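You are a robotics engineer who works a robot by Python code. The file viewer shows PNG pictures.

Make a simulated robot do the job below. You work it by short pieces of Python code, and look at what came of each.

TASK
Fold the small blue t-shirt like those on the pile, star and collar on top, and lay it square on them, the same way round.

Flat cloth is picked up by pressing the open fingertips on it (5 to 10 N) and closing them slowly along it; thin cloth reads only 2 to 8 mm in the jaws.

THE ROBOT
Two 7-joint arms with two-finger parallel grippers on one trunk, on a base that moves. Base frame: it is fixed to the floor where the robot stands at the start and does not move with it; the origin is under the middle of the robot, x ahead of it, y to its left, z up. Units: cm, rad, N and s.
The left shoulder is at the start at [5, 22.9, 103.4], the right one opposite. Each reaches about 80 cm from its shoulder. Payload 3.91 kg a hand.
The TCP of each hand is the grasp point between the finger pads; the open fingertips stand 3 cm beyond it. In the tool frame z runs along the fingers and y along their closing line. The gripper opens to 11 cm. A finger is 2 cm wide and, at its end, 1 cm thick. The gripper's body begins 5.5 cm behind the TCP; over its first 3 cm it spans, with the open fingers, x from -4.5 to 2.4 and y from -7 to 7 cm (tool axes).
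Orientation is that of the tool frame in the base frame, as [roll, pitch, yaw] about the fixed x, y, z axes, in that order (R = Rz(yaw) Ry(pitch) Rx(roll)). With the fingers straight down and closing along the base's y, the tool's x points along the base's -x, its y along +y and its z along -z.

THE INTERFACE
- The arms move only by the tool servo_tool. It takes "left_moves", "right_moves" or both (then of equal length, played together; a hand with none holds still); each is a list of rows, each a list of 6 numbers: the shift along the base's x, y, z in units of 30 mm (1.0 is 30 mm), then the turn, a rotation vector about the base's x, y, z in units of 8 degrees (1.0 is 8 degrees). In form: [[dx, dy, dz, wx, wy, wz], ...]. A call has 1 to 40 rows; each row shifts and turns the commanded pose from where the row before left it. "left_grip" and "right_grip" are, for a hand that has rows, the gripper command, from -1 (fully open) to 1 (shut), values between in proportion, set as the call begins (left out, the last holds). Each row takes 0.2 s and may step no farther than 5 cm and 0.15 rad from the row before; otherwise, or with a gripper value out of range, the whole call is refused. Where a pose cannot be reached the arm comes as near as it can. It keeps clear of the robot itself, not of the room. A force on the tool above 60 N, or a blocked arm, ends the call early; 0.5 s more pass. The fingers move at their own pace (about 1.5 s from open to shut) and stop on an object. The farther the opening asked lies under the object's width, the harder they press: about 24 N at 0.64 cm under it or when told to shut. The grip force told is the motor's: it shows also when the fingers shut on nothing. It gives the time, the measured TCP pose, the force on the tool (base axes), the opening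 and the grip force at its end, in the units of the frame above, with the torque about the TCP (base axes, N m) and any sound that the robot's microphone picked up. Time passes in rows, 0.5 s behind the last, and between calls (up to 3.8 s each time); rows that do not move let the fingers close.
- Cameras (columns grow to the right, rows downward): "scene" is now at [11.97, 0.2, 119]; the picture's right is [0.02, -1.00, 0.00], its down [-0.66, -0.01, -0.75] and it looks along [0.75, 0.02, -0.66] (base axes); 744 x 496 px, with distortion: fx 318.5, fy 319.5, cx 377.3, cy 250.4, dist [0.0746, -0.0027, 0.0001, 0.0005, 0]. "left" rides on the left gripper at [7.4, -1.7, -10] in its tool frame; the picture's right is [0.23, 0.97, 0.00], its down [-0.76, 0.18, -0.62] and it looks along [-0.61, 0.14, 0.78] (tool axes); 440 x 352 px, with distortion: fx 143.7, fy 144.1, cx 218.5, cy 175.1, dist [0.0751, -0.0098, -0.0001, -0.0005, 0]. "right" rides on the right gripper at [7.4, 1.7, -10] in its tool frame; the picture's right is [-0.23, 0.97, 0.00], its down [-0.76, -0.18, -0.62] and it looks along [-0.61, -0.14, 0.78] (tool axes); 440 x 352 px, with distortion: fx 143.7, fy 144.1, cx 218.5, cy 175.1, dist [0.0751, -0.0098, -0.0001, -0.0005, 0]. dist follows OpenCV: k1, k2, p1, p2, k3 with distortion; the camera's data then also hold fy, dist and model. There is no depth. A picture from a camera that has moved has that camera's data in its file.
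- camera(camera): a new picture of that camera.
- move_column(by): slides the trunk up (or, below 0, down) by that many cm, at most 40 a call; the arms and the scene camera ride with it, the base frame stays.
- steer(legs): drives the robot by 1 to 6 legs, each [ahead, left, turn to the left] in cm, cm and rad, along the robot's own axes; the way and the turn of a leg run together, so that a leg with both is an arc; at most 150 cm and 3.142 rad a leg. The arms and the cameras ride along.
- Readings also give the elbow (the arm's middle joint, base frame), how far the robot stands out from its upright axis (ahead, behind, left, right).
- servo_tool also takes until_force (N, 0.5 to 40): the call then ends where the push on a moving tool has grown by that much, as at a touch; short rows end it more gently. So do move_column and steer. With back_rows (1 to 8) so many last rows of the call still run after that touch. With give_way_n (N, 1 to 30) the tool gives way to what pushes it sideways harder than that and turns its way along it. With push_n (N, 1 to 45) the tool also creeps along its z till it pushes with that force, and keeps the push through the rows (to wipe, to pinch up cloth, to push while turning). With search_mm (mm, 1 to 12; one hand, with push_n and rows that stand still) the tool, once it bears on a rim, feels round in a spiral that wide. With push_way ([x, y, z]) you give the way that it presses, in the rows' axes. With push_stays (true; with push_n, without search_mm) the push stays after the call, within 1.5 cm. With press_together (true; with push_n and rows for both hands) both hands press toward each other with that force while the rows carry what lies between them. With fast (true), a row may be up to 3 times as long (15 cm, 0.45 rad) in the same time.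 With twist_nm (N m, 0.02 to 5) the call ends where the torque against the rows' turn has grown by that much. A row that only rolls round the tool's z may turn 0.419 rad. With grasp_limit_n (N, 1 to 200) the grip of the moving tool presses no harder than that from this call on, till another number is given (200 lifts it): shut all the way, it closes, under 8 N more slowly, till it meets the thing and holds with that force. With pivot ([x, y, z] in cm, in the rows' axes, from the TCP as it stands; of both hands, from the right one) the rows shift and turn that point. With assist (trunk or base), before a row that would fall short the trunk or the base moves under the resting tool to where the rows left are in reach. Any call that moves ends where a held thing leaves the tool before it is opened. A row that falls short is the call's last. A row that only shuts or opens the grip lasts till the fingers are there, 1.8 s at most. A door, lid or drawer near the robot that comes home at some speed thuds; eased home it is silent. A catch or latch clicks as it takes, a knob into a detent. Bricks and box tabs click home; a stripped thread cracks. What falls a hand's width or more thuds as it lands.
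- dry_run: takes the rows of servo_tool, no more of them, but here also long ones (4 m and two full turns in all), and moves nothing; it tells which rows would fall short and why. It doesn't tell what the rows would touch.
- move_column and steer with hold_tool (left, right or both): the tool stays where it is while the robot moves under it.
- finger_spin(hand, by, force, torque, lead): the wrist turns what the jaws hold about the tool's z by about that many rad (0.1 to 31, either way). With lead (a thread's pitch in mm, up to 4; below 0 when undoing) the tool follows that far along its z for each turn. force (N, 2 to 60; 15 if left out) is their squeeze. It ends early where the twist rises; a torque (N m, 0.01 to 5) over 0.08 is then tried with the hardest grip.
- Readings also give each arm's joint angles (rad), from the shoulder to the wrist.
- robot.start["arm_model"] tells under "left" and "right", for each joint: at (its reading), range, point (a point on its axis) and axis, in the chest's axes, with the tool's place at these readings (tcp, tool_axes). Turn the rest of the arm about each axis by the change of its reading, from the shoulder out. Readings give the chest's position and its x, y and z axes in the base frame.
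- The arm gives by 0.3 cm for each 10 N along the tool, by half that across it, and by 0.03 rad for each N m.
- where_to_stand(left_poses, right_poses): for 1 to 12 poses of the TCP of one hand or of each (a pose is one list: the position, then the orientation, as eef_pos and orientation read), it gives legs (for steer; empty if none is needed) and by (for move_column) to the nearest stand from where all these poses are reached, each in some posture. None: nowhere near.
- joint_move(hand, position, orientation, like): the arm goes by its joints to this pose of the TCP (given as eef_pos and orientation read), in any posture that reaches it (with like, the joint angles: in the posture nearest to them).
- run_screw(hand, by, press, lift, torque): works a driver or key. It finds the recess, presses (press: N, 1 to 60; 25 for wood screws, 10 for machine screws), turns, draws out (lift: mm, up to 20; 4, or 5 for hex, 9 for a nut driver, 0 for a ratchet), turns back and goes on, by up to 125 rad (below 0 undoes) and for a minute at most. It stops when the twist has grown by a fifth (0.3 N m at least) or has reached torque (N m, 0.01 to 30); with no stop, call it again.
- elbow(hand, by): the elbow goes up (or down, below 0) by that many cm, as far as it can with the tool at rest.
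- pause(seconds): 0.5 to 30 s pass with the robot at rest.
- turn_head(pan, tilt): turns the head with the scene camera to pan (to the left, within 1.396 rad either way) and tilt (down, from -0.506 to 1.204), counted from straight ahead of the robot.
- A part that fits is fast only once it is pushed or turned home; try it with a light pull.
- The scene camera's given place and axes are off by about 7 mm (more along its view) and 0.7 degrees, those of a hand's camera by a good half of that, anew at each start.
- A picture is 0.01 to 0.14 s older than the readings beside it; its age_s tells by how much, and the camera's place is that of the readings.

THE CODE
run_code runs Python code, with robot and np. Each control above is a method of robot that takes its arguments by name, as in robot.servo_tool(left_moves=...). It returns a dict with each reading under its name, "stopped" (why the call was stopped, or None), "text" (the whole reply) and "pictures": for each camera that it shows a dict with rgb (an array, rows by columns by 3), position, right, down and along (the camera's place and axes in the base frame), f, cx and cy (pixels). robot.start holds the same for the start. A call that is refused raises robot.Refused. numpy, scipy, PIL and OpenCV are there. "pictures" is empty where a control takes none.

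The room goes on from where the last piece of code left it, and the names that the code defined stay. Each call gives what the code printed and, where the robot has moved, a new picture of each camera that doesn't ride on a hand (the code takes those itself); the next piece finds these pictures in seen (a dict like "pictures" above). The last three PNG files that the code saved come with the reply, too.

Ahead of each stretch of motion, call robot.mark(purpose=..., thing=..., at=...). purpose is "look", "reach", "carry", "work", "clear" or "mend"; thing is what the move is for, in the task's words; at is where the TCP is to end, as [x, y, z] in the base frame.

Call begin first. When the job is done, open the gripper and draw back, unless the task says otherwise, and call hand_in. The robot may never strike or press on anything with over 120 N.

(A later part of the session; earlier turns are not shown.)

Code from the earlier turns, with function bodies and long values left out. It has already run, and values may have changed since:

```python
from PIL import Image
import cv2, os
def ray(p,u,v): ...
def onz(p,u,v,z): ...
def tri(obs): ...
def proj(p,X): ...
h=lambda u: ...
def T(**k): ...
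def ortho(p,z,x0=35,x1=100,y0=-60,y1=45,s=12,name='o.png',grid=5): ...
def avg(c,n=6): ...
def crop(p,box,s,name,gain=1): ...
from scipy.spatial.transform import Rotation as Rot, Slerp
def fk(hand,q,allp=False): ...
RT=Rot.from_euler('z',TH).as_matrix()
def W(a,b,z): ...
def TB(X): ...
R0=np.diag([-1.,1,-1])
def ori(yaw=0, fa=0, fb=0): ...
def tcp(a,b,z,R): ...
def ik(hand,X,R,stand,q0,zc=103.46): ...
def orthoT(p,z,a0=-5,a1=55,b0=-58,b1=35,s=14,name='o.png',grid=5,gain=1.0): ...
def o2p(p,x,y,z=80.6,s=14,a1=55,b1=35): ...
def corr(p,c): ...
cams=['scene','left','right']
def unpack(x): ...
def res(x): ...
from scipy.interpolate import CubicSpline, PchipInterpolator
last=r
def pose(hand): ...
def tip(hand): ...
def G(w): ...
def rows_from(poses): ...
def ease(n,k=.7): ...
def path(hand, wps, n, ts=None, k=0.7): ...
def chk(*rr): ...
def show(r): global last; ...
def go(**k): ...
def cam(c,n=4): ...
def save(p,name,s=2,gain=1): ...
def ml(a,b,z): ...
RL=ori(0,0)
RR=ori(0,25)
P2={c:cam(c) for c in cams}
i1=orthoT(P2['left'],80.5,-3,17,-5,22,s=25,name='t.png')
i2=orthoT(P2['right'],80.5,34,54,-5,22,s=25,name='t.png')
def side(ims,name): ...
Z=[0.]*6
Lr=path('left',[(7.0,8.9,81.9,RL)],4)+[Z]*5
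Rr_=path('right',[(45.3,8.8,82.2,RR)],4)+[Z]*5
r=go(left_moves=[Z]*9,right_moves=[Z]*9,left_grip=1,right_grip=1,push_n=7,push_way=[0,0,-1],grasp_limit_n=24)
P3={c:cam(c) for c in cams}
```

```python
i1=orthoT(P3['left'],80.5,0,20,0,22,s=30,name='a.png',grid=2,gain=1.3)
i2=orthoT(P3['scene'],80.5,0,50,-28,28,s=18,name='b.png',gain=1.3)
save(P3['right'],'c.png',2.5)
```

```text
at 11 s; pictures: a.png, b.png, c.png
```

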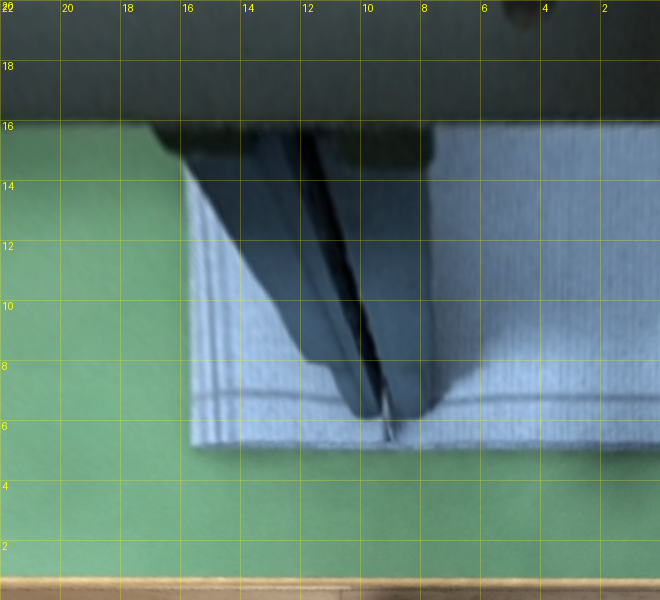

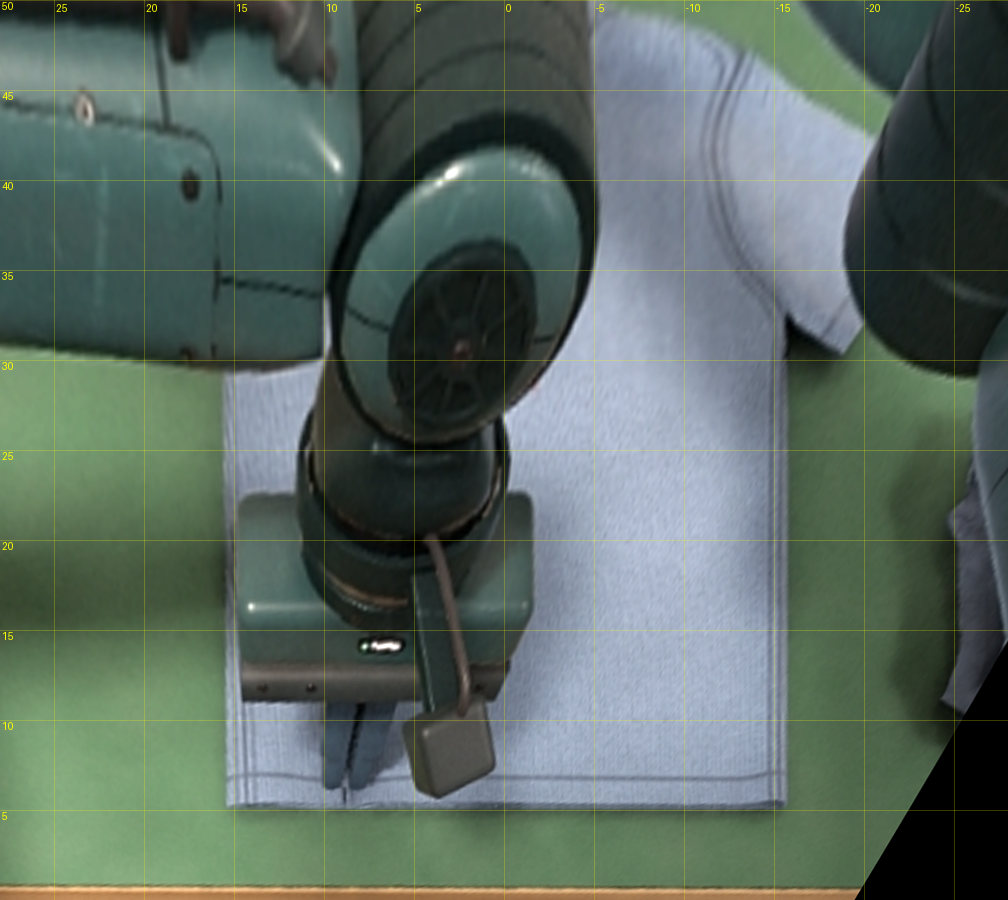

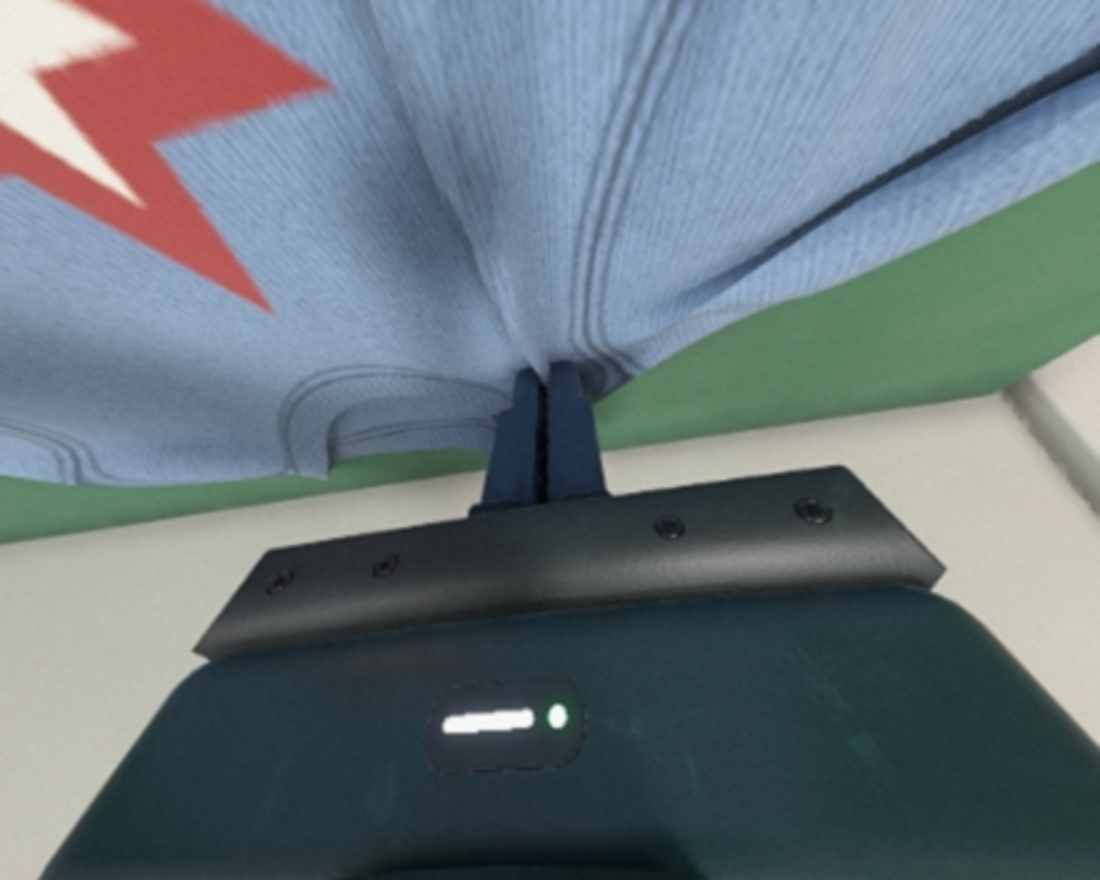

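```python
robot.mark(purpose='mend',thing='small blue t-shirt, hem corner',at=ml(7.0,13.3,83.2))
go(left_moves=path('left',[(7.0,7.7,81.0,RL)],2))
go(left_moves=path('left',[(7.0,8.2,83.4,RL),(7.0,11.3,83.8,RL),(7.0,13.2,82.4,RL)],7,ts=[.4,.72,1]),left_grip=G(3.0))
pl=cam('left');orthoT(pl,80.5,0,20,0,22,s=30,name='a.png',grid=2,gain=1.3)
ps=cam('scene');orthoT(ps,80.5,0,50,-28,28,s=18,name='b.png',gain=1.3)
```

```text
t 12.1 stopped None chest [18.31, 18.94, 103.53]
  left tip [ 7.02  7.8  80.71] F [0.4, 0.2, 0.1] w 0.29 gf 24.3 q [1.648, -0.01, -1.669, 1.672, 1.639, -1.464, 1.522]
  right tip [45.25  8.91 80.92] F [-0.9, 0.7, 7.2] w 0.24 gf 24.1 q [1.562, 0.115, -1.702, 0.599, -1.747, 1.138, -2.442]
  > left joints allow a turn about the tool's z of: [4.538, -1.396]
t 14.0 stopped None chest [18.31, 18.95, 103.54]
  left tip [ 6.96 13.19 82.37] F [0.2, -0.2, 0.0] w 2.98 gf 0.1 q [1.665, 0.168, -1.637, 1.82, 1.648, -1.497, 1.492]
  right tip [45.25  8.92 80.92] F [-0.9, 0.8, 7.5] w 0.24 gf 24.0 q [1.562, 0.115, -1.702, 0.599, -1.747, 1.138, -2.442]
  > left joints allow a turn about the tool's z of: [4.363, -2.094]
at 14 s; pictures: scene, a.png, b.png
```

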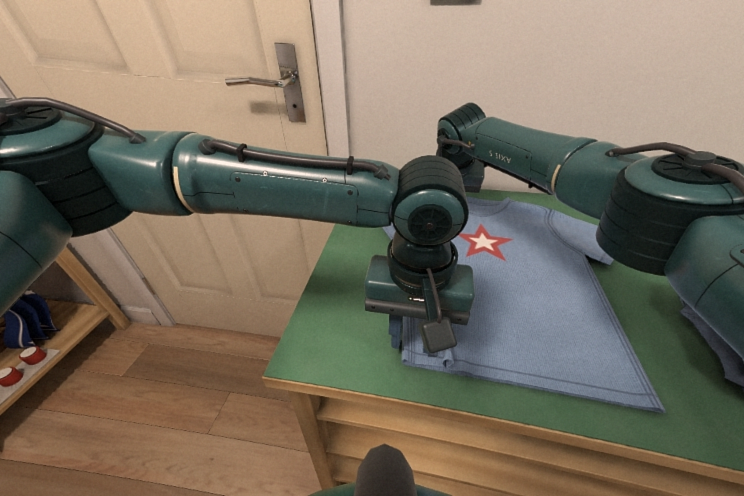

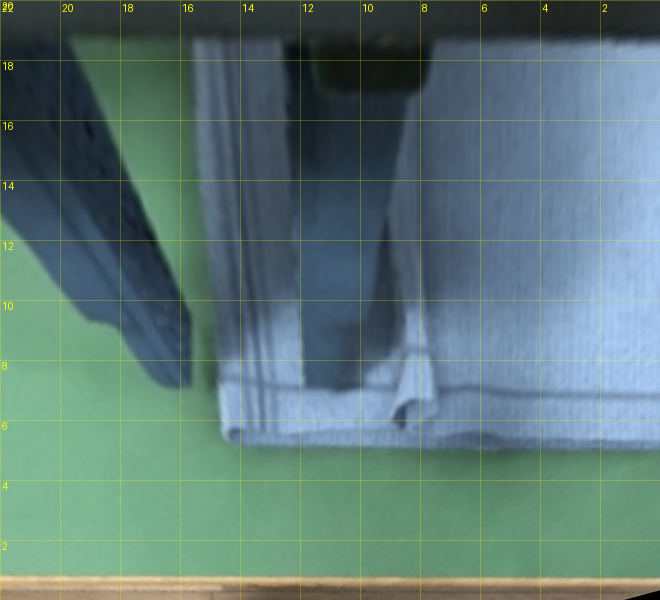

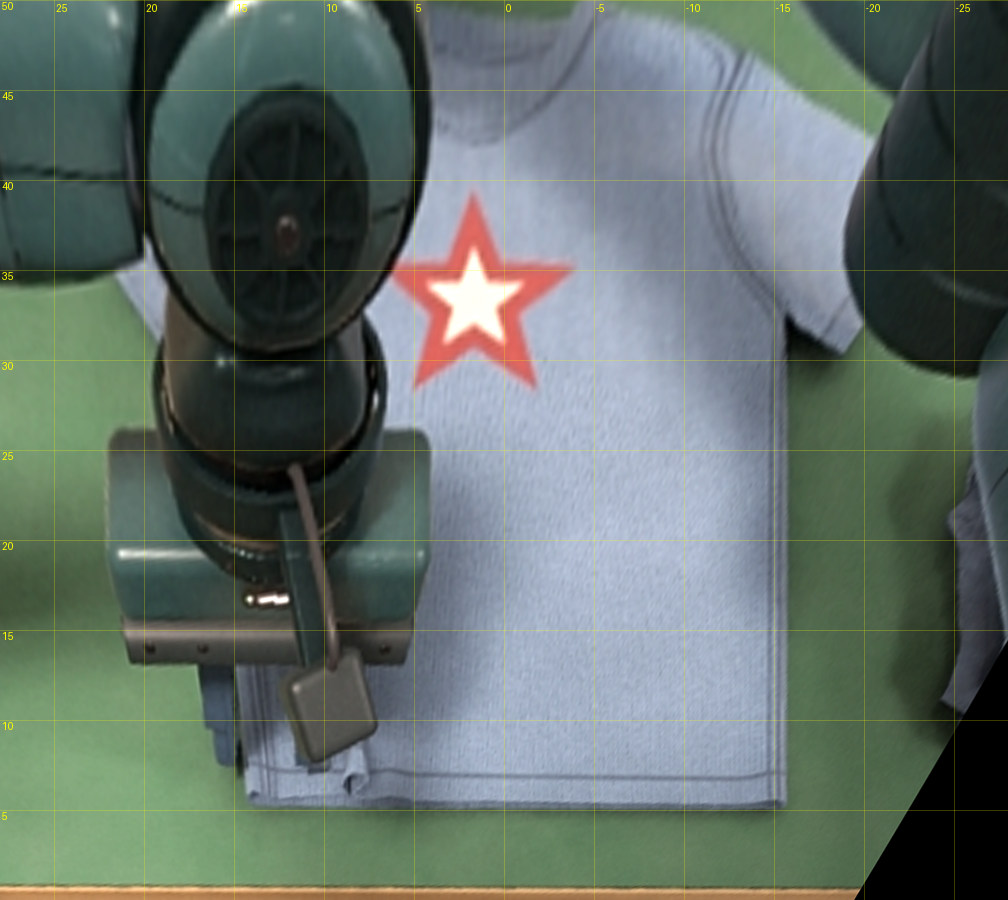

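```python
go(left_moves=path('left',[(7.0,12.6,81.4,RL)],2)+[Z]*5,push_n=7,push_way=[0,0,-1])
pl=cam('left');crop(pl,(130,90,310,230),6,'a.png')
go(left_moves=[Z]*7,left_grip=1,push_n=7,push_way=[0,0,-1],grasp_limit_n=24)
pl=cam('left');crop(pl,(130,90,310,230),6,'b.png')
```

```text
t 15.6 stopped None chest [18.28, 18.96, 103.55]
  left tip [ 7.02 12.56 80.17] F [0.5, 1.1, 7.0] w 2.95 gf 0.0 q [1.627, 0.147, -1.67, 1.805, 1.6, -1.466, 1.508]
  right tip [45.25  8.92 80.92] F [-0.3, 0.6, 7.3] w 0.24 gf 23.4 q [1.56, 0.115, -1.702, 0.599, -1.747, 1.136, -2.442]
  > left joints allow a turn about the tool's z of: [4.363, -1.571]
t 22.1 stopped None chest [18.28, 18.94, 103.54]
  left tip [ 7.03 12.54 80.19] F [-0.7, -1.6, 6.3] w 0.26 gf 4.2 q [1.623, 0.147, -1.667, 1.801, 1.602, -1.47, 1.508]
  right tip [45.25  8.91 80.92] F [-0.2, 0.7, 7.2] w 0.24 gf 23.5 q [1.56, 0.115, -1.702, 0.599, -1.747, 1.136, -2.442]
  > left joints allow a turn about the tool's z of: [4.363, -1.571]
at 22 s; pictures: scene, a.png, b.png
```

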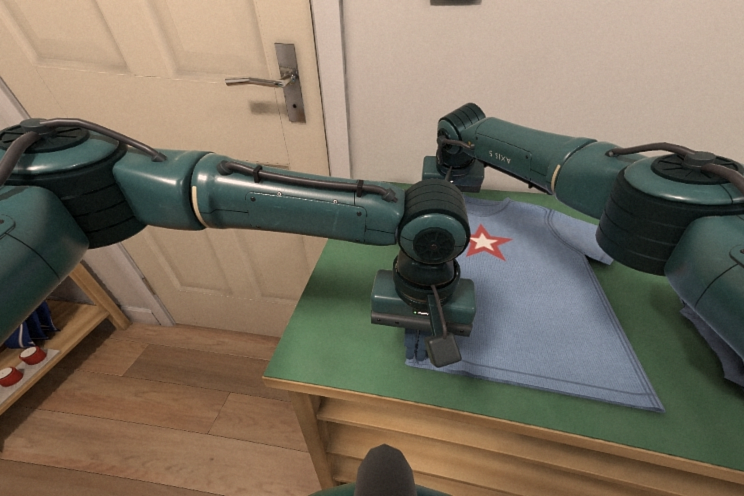

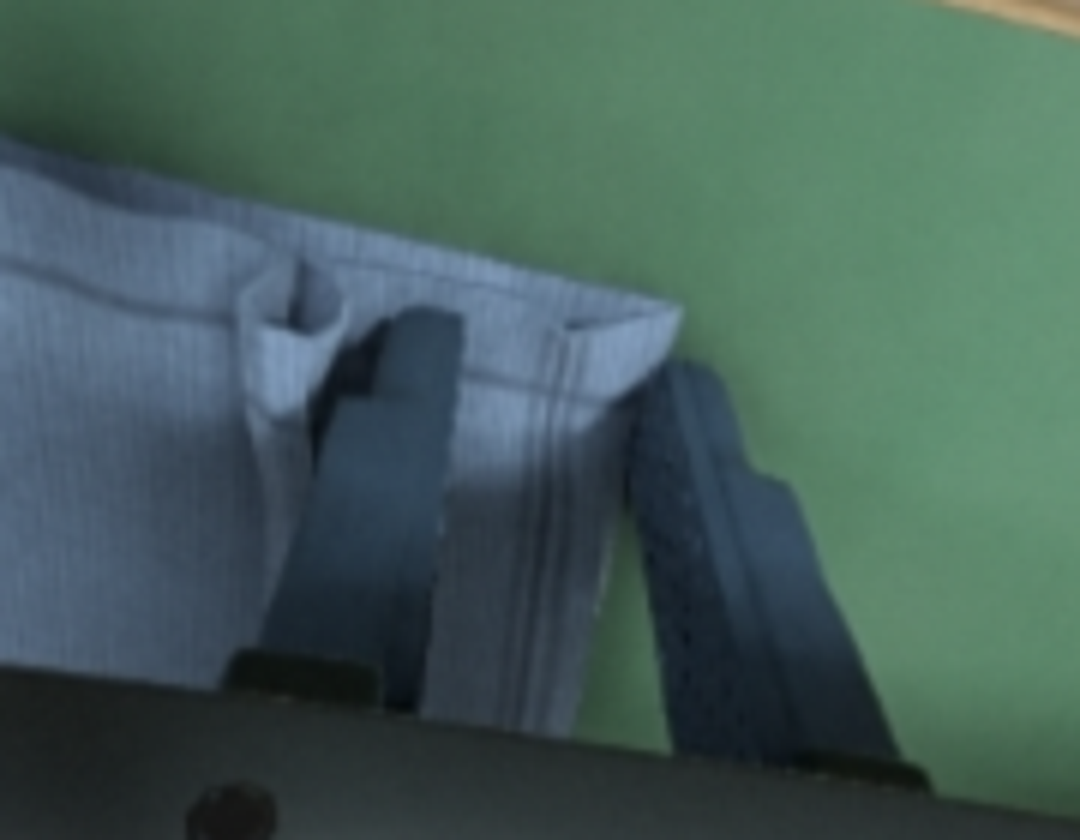

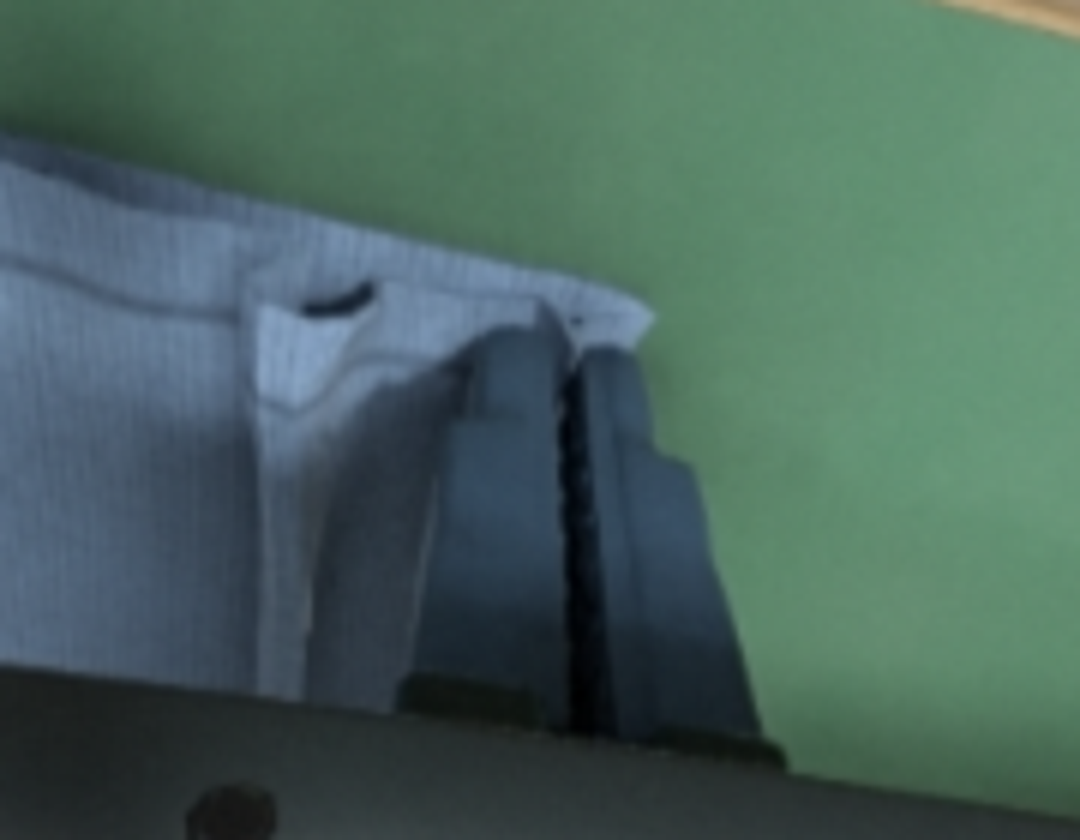

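```python
robot.mark(purpose='work',thing='small blue t-shirt, turn it face down',at=ml(42,-13,119))
Lr=path('left',[(6.2,10.5,86,RL),(4.6,8.5,95.5,RL)],9,ts=[.4,1])
Rr_=path('right',[(44.5,8.6,83.5,RR),(42.7,7.5,89,RR)],9,ts=[.4,1])
chk(Lr,Rr_)
go(left_moves=Lr,right_moves=Rr_,left_grip=1,right_grip=1)
print(np.linalg.norm(tip('left')-tip('right')))
save(cam('left'),'a.png');save(cam('right'),'b.png')
```

```text
rows 9 max step 2.48 max turn 0.002
rows 9 max step 1.41 max turn 0.003
t 24.4 stopped None chest [18.39, 18.92, 103.47]
  left tip [ 4.66  8.57 95.18] F [0.6, 0.0, -0.2] w 0.26 gf 4.8 q [1.868, 0.014, -1.41, 1.674, 1.885, -1.705, 1.553]
  right tip [42.69  7.37 88.54] F [0.1, 0.1, -0.3] w 0.24 gf 23.3 q [1.71, 0.264, -1.686, 0.881, -1.728, 1.292, -2.335]
  > left joints allow a turn about the tool's z of: [4.538, -2.094]
  > right joints allow a turn about the tool's z of: [5.411, -0.524]
38.62685534789803
at 25 s; pictures: scene, a.png, b.png
```

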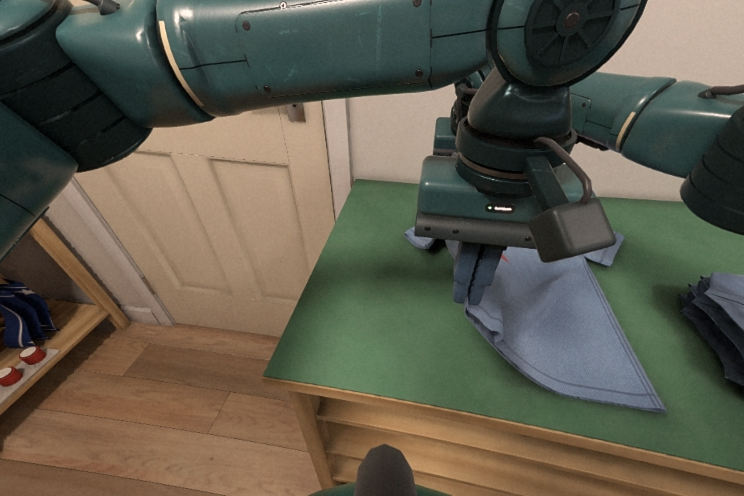

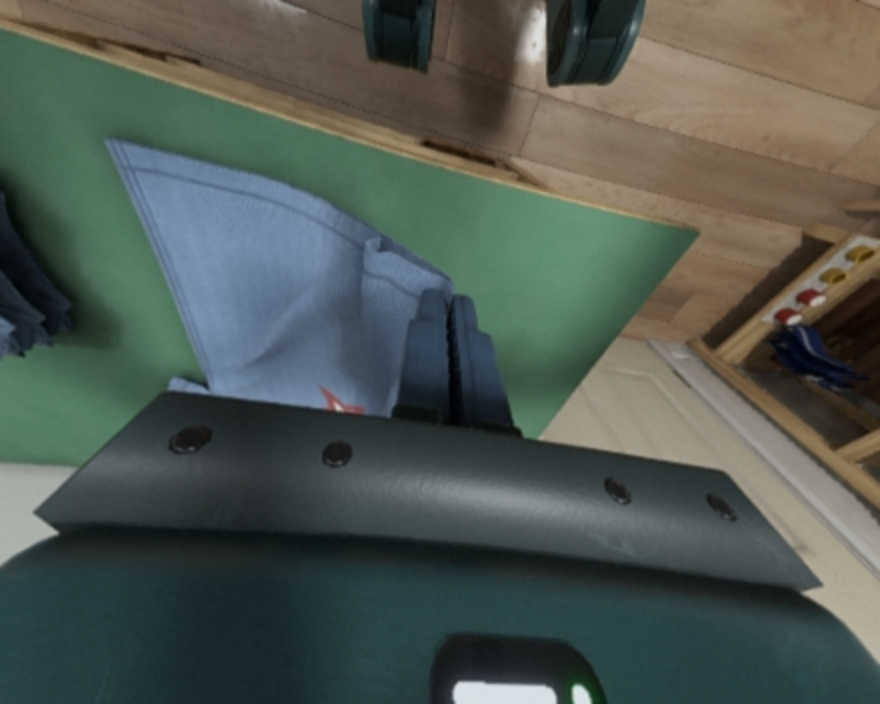

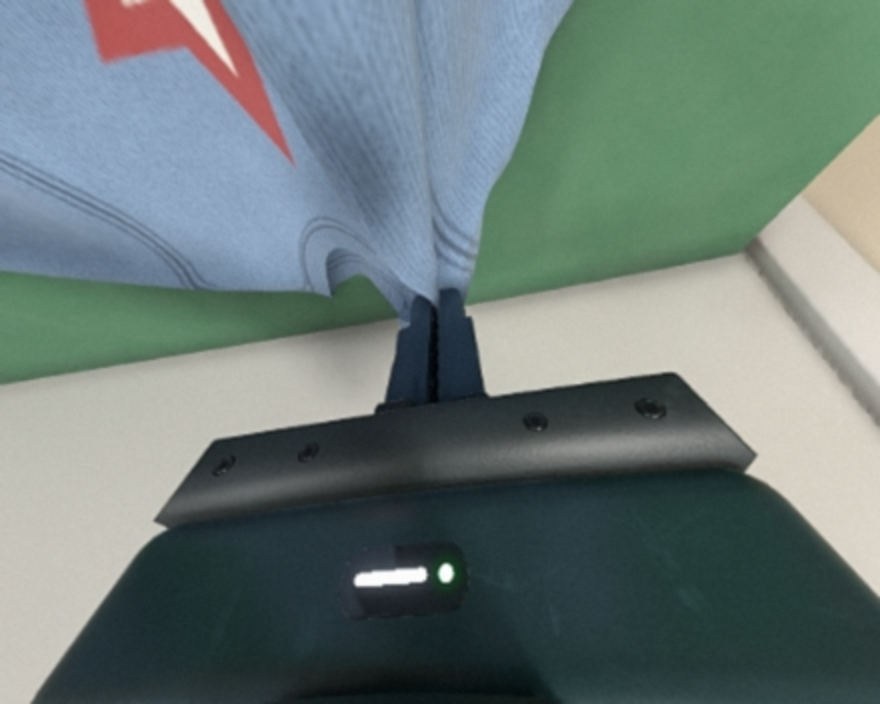

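```python
go(left_moves=[[0,0,.08,0,0,0]]*2,left_grip=1,grasp_limit_n=200)
if last['left_grip_width']>0.15 and last['left_grip_force']>10:
    show(robot.move_column(by=20))
save(cam('left'),'a.png');save(cam('right'),'b.png')
```

```text
t 25.4 stopped None chest [18.38, 18.93, 103.47]
  left tip [ 4.67  8.6  95.6 ] F [0.4, -0.5, -0.3] w 0.26 gf 4.6 q [1.873, 0.014, -1.405, 1.669, 1.892, -1.714, 1.55]
  right tip [42.73  7.41 88.55] F [0.0, 0.0, -0.3] w 0.24 gf 23.4 q [1.709, 0.26, -1.686, 0.876, -1.728, 1.292, -2.339]
  > left joints allow a turn about the tool's z of: [4.538, -2.094]
at 25 s; pictures: scene, a.png, b.png
```

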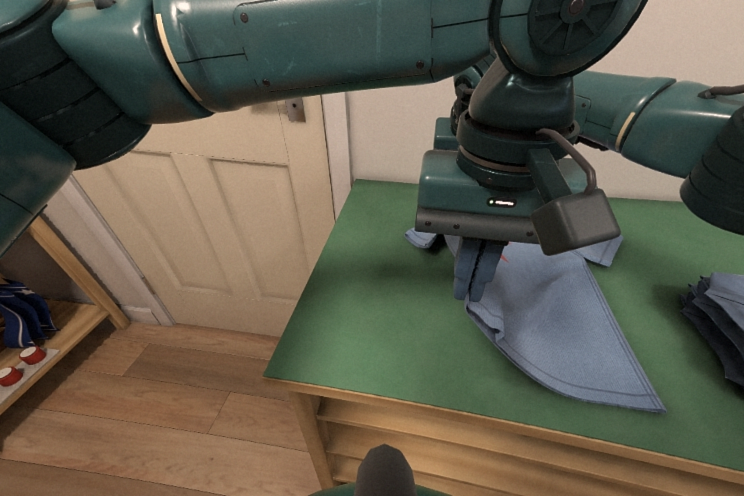

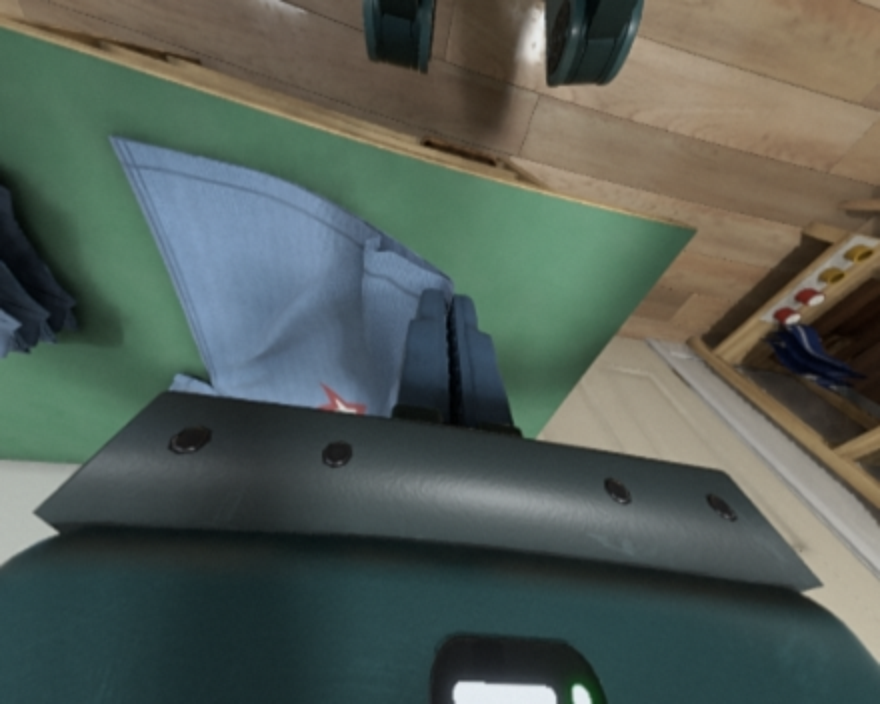

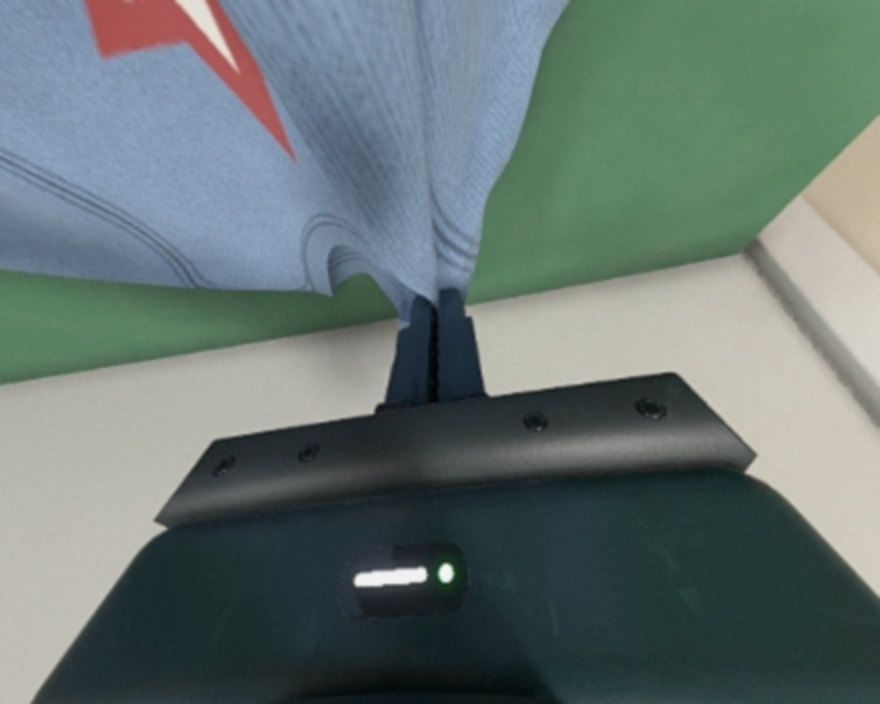

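```python
show(robot.move_column(by=20))
save(cam('left'),'a.png');save(cam('right'),'b.png')
def ori2(yaw,fa,lean): return RT@Rot.from_euler('y',-fa,degrees=True).as_matrix()@Rot.from_euler('z',yaw,degrees=True).as_matrix()@Rot.from_euler('y',-lean,degrees=True).as_matrix()@R0
l0,r0=tip('left'),tip('right');m0=(l0+r0)/2;d0=r0-l0;D=38.6;ang0=np.degrees(np.arctan2(d0[1],d0[0]))
n=26;t=ease(n);PL=[];PR=[]
for s in t:
    up=min(1,s/.3);up=np.sin(up*np.pi/2);rot=np.clip((s-.08)/.92,0,1);
    ang=np.radians(ang0+(-90-ang0)*rot);hz=np.sqrt(D**2-7**2)
    m=np.array([m0[0]+(42-m0[0])*rot**1.3,m0[1]+(6-m0[1])*rot,m0[2]+(120.5-m0[2])*up])
    e=np.array([np.cos(ang)*hz,np.sin(ang)*hz,-7])/2
    Ra=ori2(-90*rot,52*rot,0);Rb=ori2(-90*rot,42*rot,25-15*rot)
    PL.append((tcp(*(m-e),Ra),Ra));PR.append((tcp(*(m+e),Rb),Rb))
PL[0]=pose('left');PR[0]=pose('right')
print('max a right',max(TB(p+3*R[:,2])[0] for p,R in PR))
Lr,Rr_=rows_from(PL),rows_from(PR);chk(Lr,Rr_)
print(robot.dry_run(left_moves=Lr,right_moves=Rr_)['text'])
```

```text
t 28.5 stopped None chest [18.4, 18.94, 123.31]
  left tip [  4.7    8.57 115.58] F [0.3, -0.1, -0.3] w 0.26 gf 4.1 q [1.88, 0.012, -1.407, 1.665, 1.899, -1.71, 1.548]
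  right tip [ 42.7    7.41 108.41] F [-0.2, -0.1, -0.4] w 0.24 gf 24.0 q [1.712, 0.262, -1.689, 0.88, -1.724, 1.292, -2.337]
max a right 44.40715312926989
rows 26 max step 2.51 max turn 0.106
rows 26 max step 1.72 max turn 0.098
every row is in reach
at 30 s; pictures: scene, a.png, b.png
```

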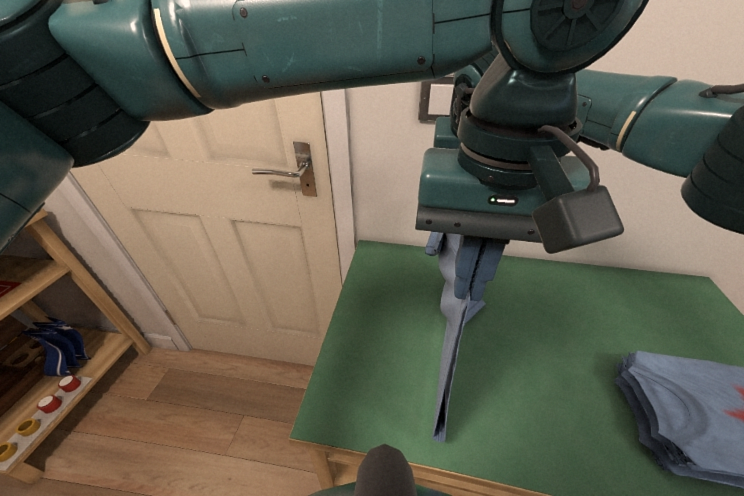

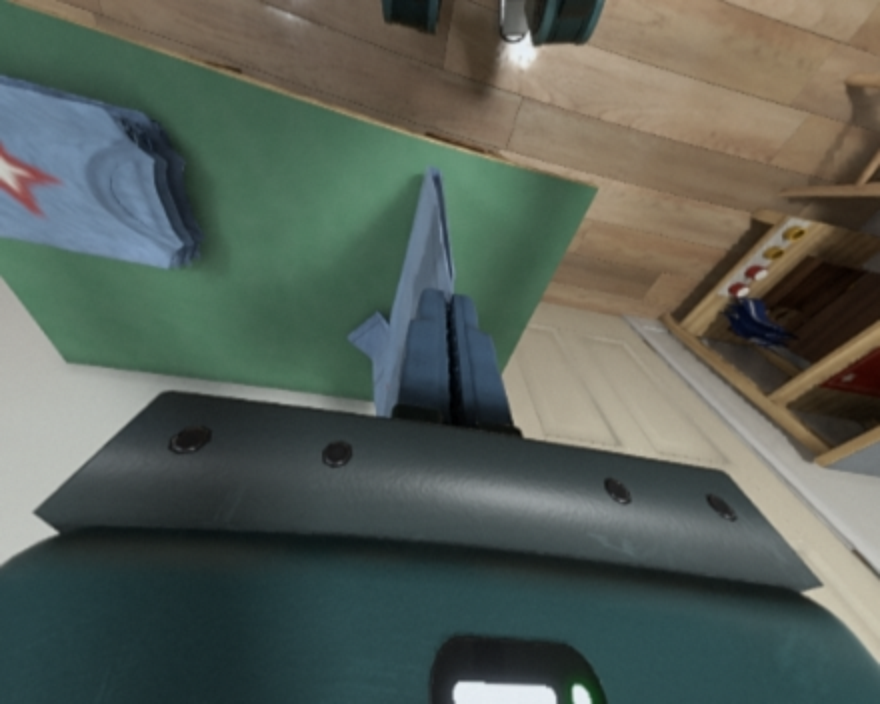

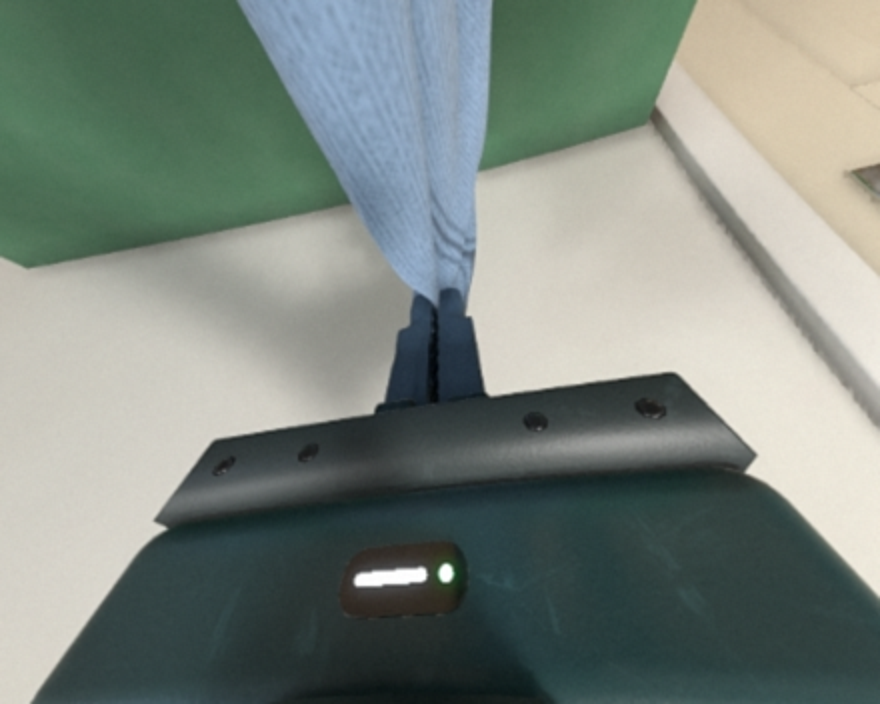

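```python
go(left_moves=Lr,right_moves=Rr_)
print(np.linalg.norm(tip('left')-tip('right')))
save(cam('left'),'a.png');save(cam('right'),'b.png');ps=cam('scene');save(ps,'c.png')
```

```text
t 35.3 stopped None chest [18.38, 18.93, 123.51]
  left tip [ 41.93  25.07 124.07] F [-0.1, -0.8, -0.2] w 0.26 gf 4.1 q [1.847, 0.188, -1.566, 1.058, 1.14, -1.096, -0.719]
  right tip [ 42.   -13.05 117.14] F [0.5, 0.6, -0.6] w 0.24 gf 24.1 q [1.829, 0.824, -1.658, 1.422, -2.056, 1.299, -0.707]
  > left joints allow a turn about the tool's z of: [2.269, -4.363]
  > right joints allow a turn about the tool's z of: [3.84, -2.269]
38.745770270197674
at 36 s; pictures: scene, a.png, b.png, c.png
```

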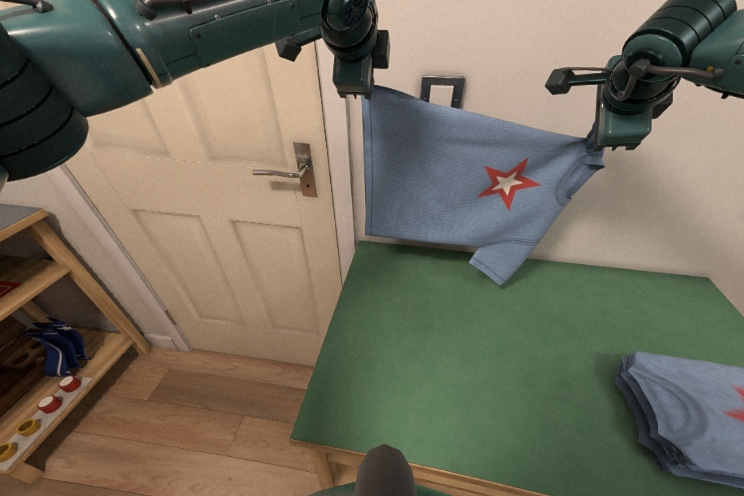

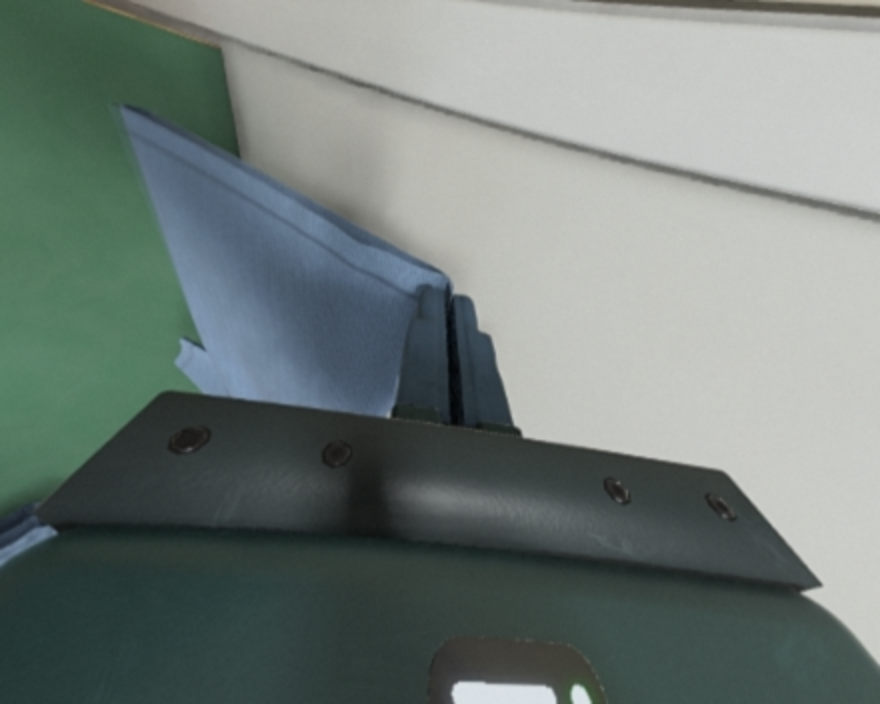

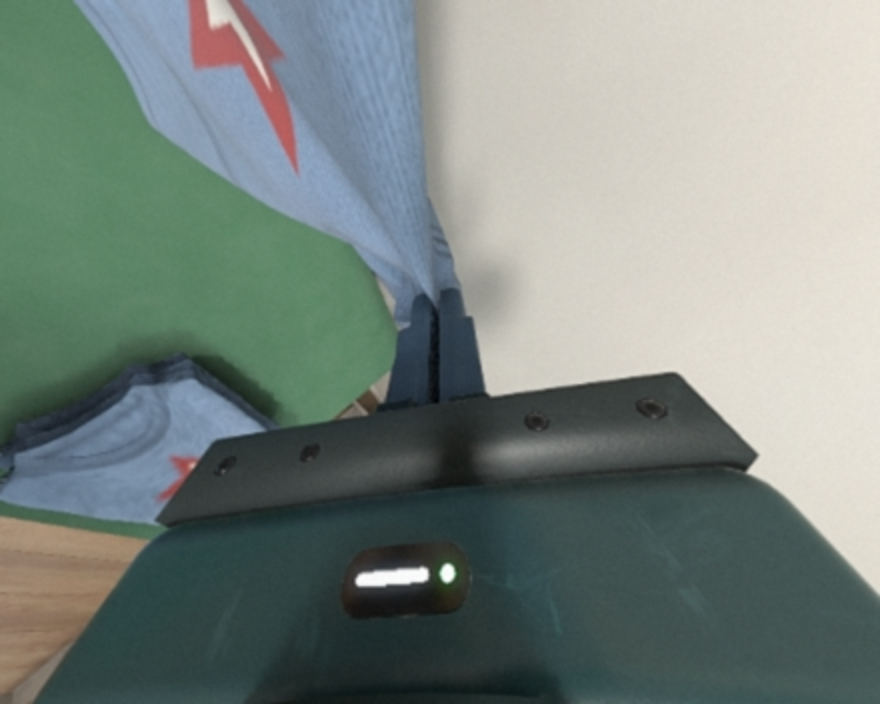

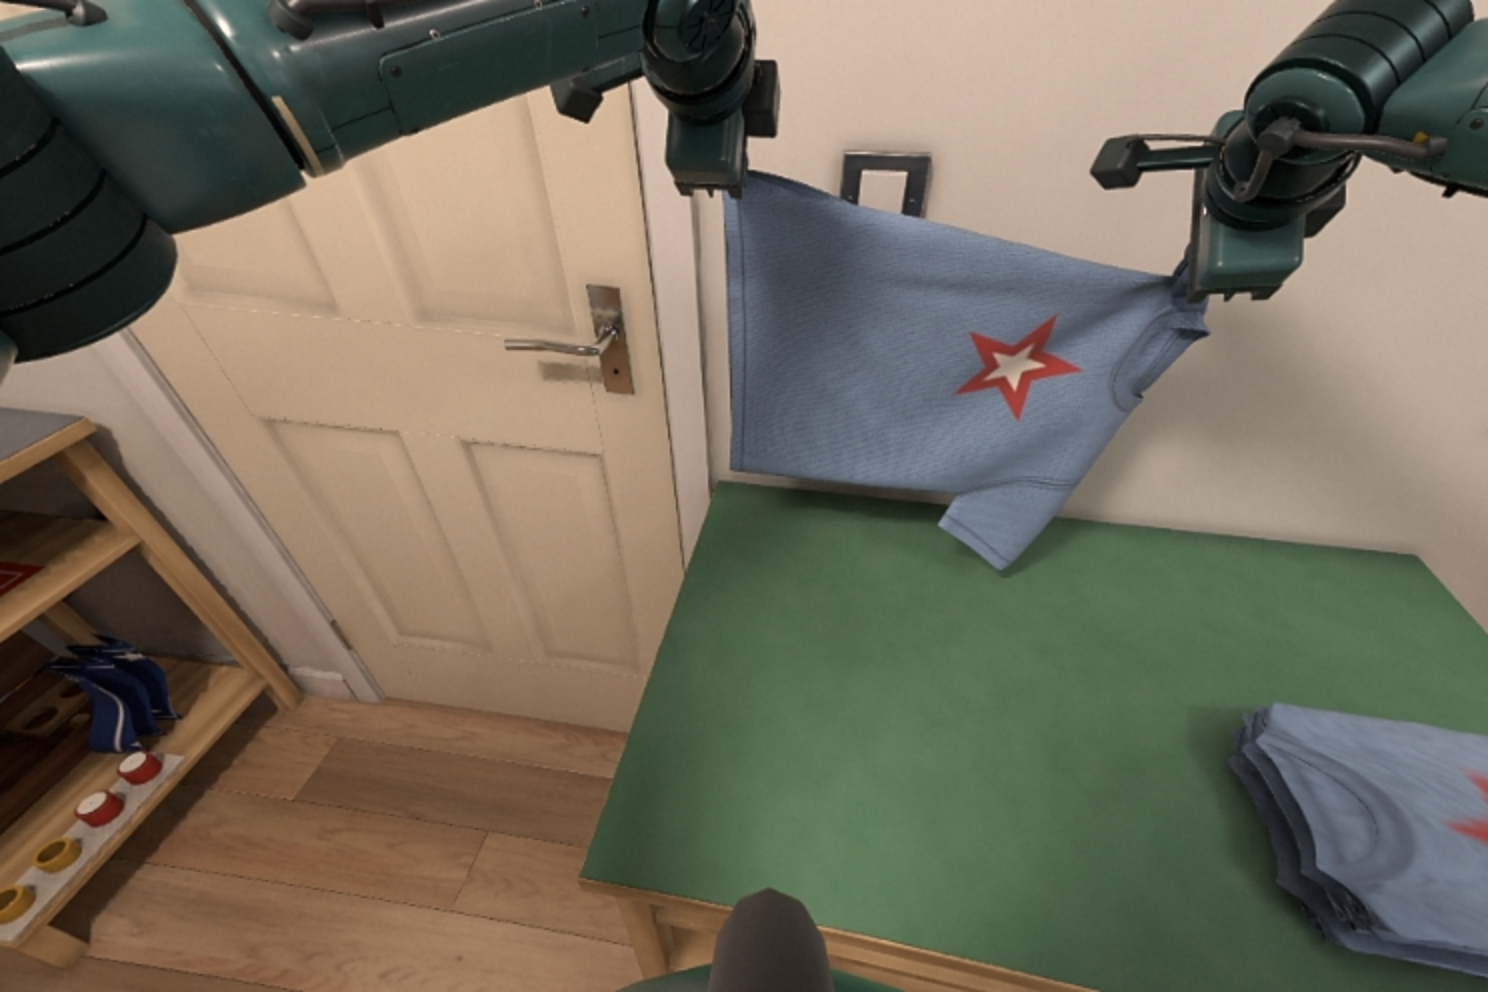

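```python
def ona(p,u,v,a):
    o,d=ray(p,u,v);o=TB(o);d=RT.T@d;return o+d*(a-o[0])/d[0]
for nm,uv in dict(hemlow=(731,469),hemtop=(724,195),armpit=(957,495),slow=(938,526),stip=(1003,571),starC=(1016,366),starT=(1081,369),neck1=(1143,396),neck2=(1210,335),mid=(900,215)).items(): print(nm,ona(ps,h(uv[0]),h(uv[1]),42))
def pair(Lw,Rw,ts,n,D,k=.7,mid=None):
    # both fingertips along waypoints (a,z,R); b follows from the distance D, about the middle 'mid'
    ts=np.r_[0,ts];t=np.clip(ease(n,k),0,1);out=[];l0,r0=tip('left'),tip('right')
    A=PchipInterpolator(ts,[l0[[0,2]]]+[w[:2] for w in Lw])(t);B=PchipInterpolator(ts,[r0[[0,2]]]+[w[:2] for w in Rw])(t)
    Ra=Slerp(ts,Rot.from_matrix([pose('left')[1]]+[w[2] for w in Lw]))(t).as_matrix();Rb=Slerp(ts,Rot.from_matrix([pose('right')[1]]+[w[2] for w in Rw]))(t).as_matrix()
    m0=(l0[1]+r0[1])/2;mid=m0 if mid is None else mid;D0=np.linalg.norm(l0-r0);PL=[];PR=[]
    for s,x,y,R1,R2 in zip(t,A,B,Ra,Rb):
        hb=np.sqrt((D0+(D-D0)*min(1,3*s))**2-np.sum((x-y)**2))/2;m=m0+(mid-m0)*s
        PL.append((tcp(x[0],m+hb,x[1],R1),R1));PR.append((tcp(y[0],m-hb,y[1],R2),R2))
    return rows_from(PL),rows_from(PR)
Lw=[(35,118.5,ori2(-90,47,0)),(22,107,ori2(-90,36,0)),(12,96.5,ori2(-90,25,0))]
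Rw=[(36.5,112,ori2(-90,40,10)),(25.5,101,ori2(-90,37,10)),(17.5,93,ori2(-90,35,10))]
Lr,Rr_=pair(Lw,Rw,[.22,.66,1],22,38.7);chk(Lr,Rr_)
print(robot.dry_run(left_moves=Lr,right_moves=Rr_)['text'])
```

```text
hemlow [42.   26.7  92.32]
hemtop [ 42.    26.5  122.66]
armpit [42.    0.28 91.97]
slow [42.    1.47 86.94]
stip [42.   -7.39 80.77]
starC [ 42.    -1.84 108.52]
starT [ 42.    -7.59 108.64]
neck1 [ 42.   -13.77 106.25]
neck2 [ 42.   -16.63 112.6 ]
mid [ 42.    11.13 121.72]
rows 22 max step 2.42 max turn 0.032
rows 22 max step 2.25 max turn 0.008
every row is in reach
at 36 s; pictures: scene
```

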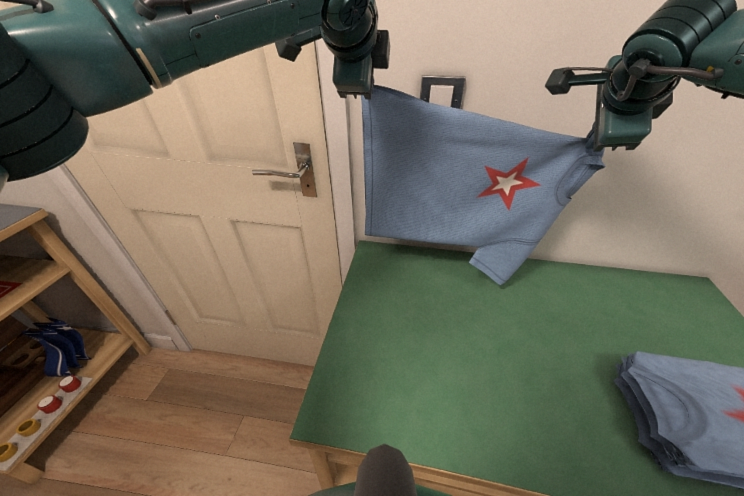

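```python
Lw=[(32,112,ori2(-90,42,0)),(20,101.5,ori2(-90,30,0)),(10.5,93,ori2(-90,18,0))]
Rw=[(31,105.8,ori2(-90,38,10)),(22,97.5,ori2(-90,36,10)),(16,92.3,ori2(-90,35,10))]
Lr,Rr_=pair(Lw,Rw,[.36,.72,1],22,38.7);chk(Lr,Rr_)
d=robot.dry_run(left_moves=Lr,right_moves=Rr_)['text'];print(d)
if d.startswith('every'):
    robot.mark(purpose='work',thing='small blue t-shirt, lay it face down and fold the first side',at=ml(6,-13,84))
    go(left_moves=Lr,right_moves=Rr_)
save(cam('left'),'a.png');save(cam('right'),'b.png');ps=cam('scene');orthoT(ps,80.5,-3,50,-30,35,s=18,name='c.png',gain=1.3)
```

```text
rows 22 max step 2.7 max turn 0.04
rows 22 max step 2.32 max turn 0.011
every row is in reach
t 41.2 stopped None chest [18.4, 18.93, 123.17]
  left tip [10.44 25.1  92.99] F [0.0, -0.5, 0.0] w 0.24 gf 3.6 q [1.525, 0.555, -1.848, 2.107, 1.059, -1.295, -0.061]
  right tip [ 16.02 -13.1   92.3 ] F [0.5, 0.4, -0.5] w 0.24 gf 23.9 q [1.421, 1.213, -1.958, 2.346, -2.641, 1.363, 0.023]
  > left joints allow a turn about the tool's z of: [3.316, -3.84]
  > right joints allow a turn about the tool's z of: [3.142, -3.316]
at 41 s; pictures: scene, a.png, b.png, c.png
```

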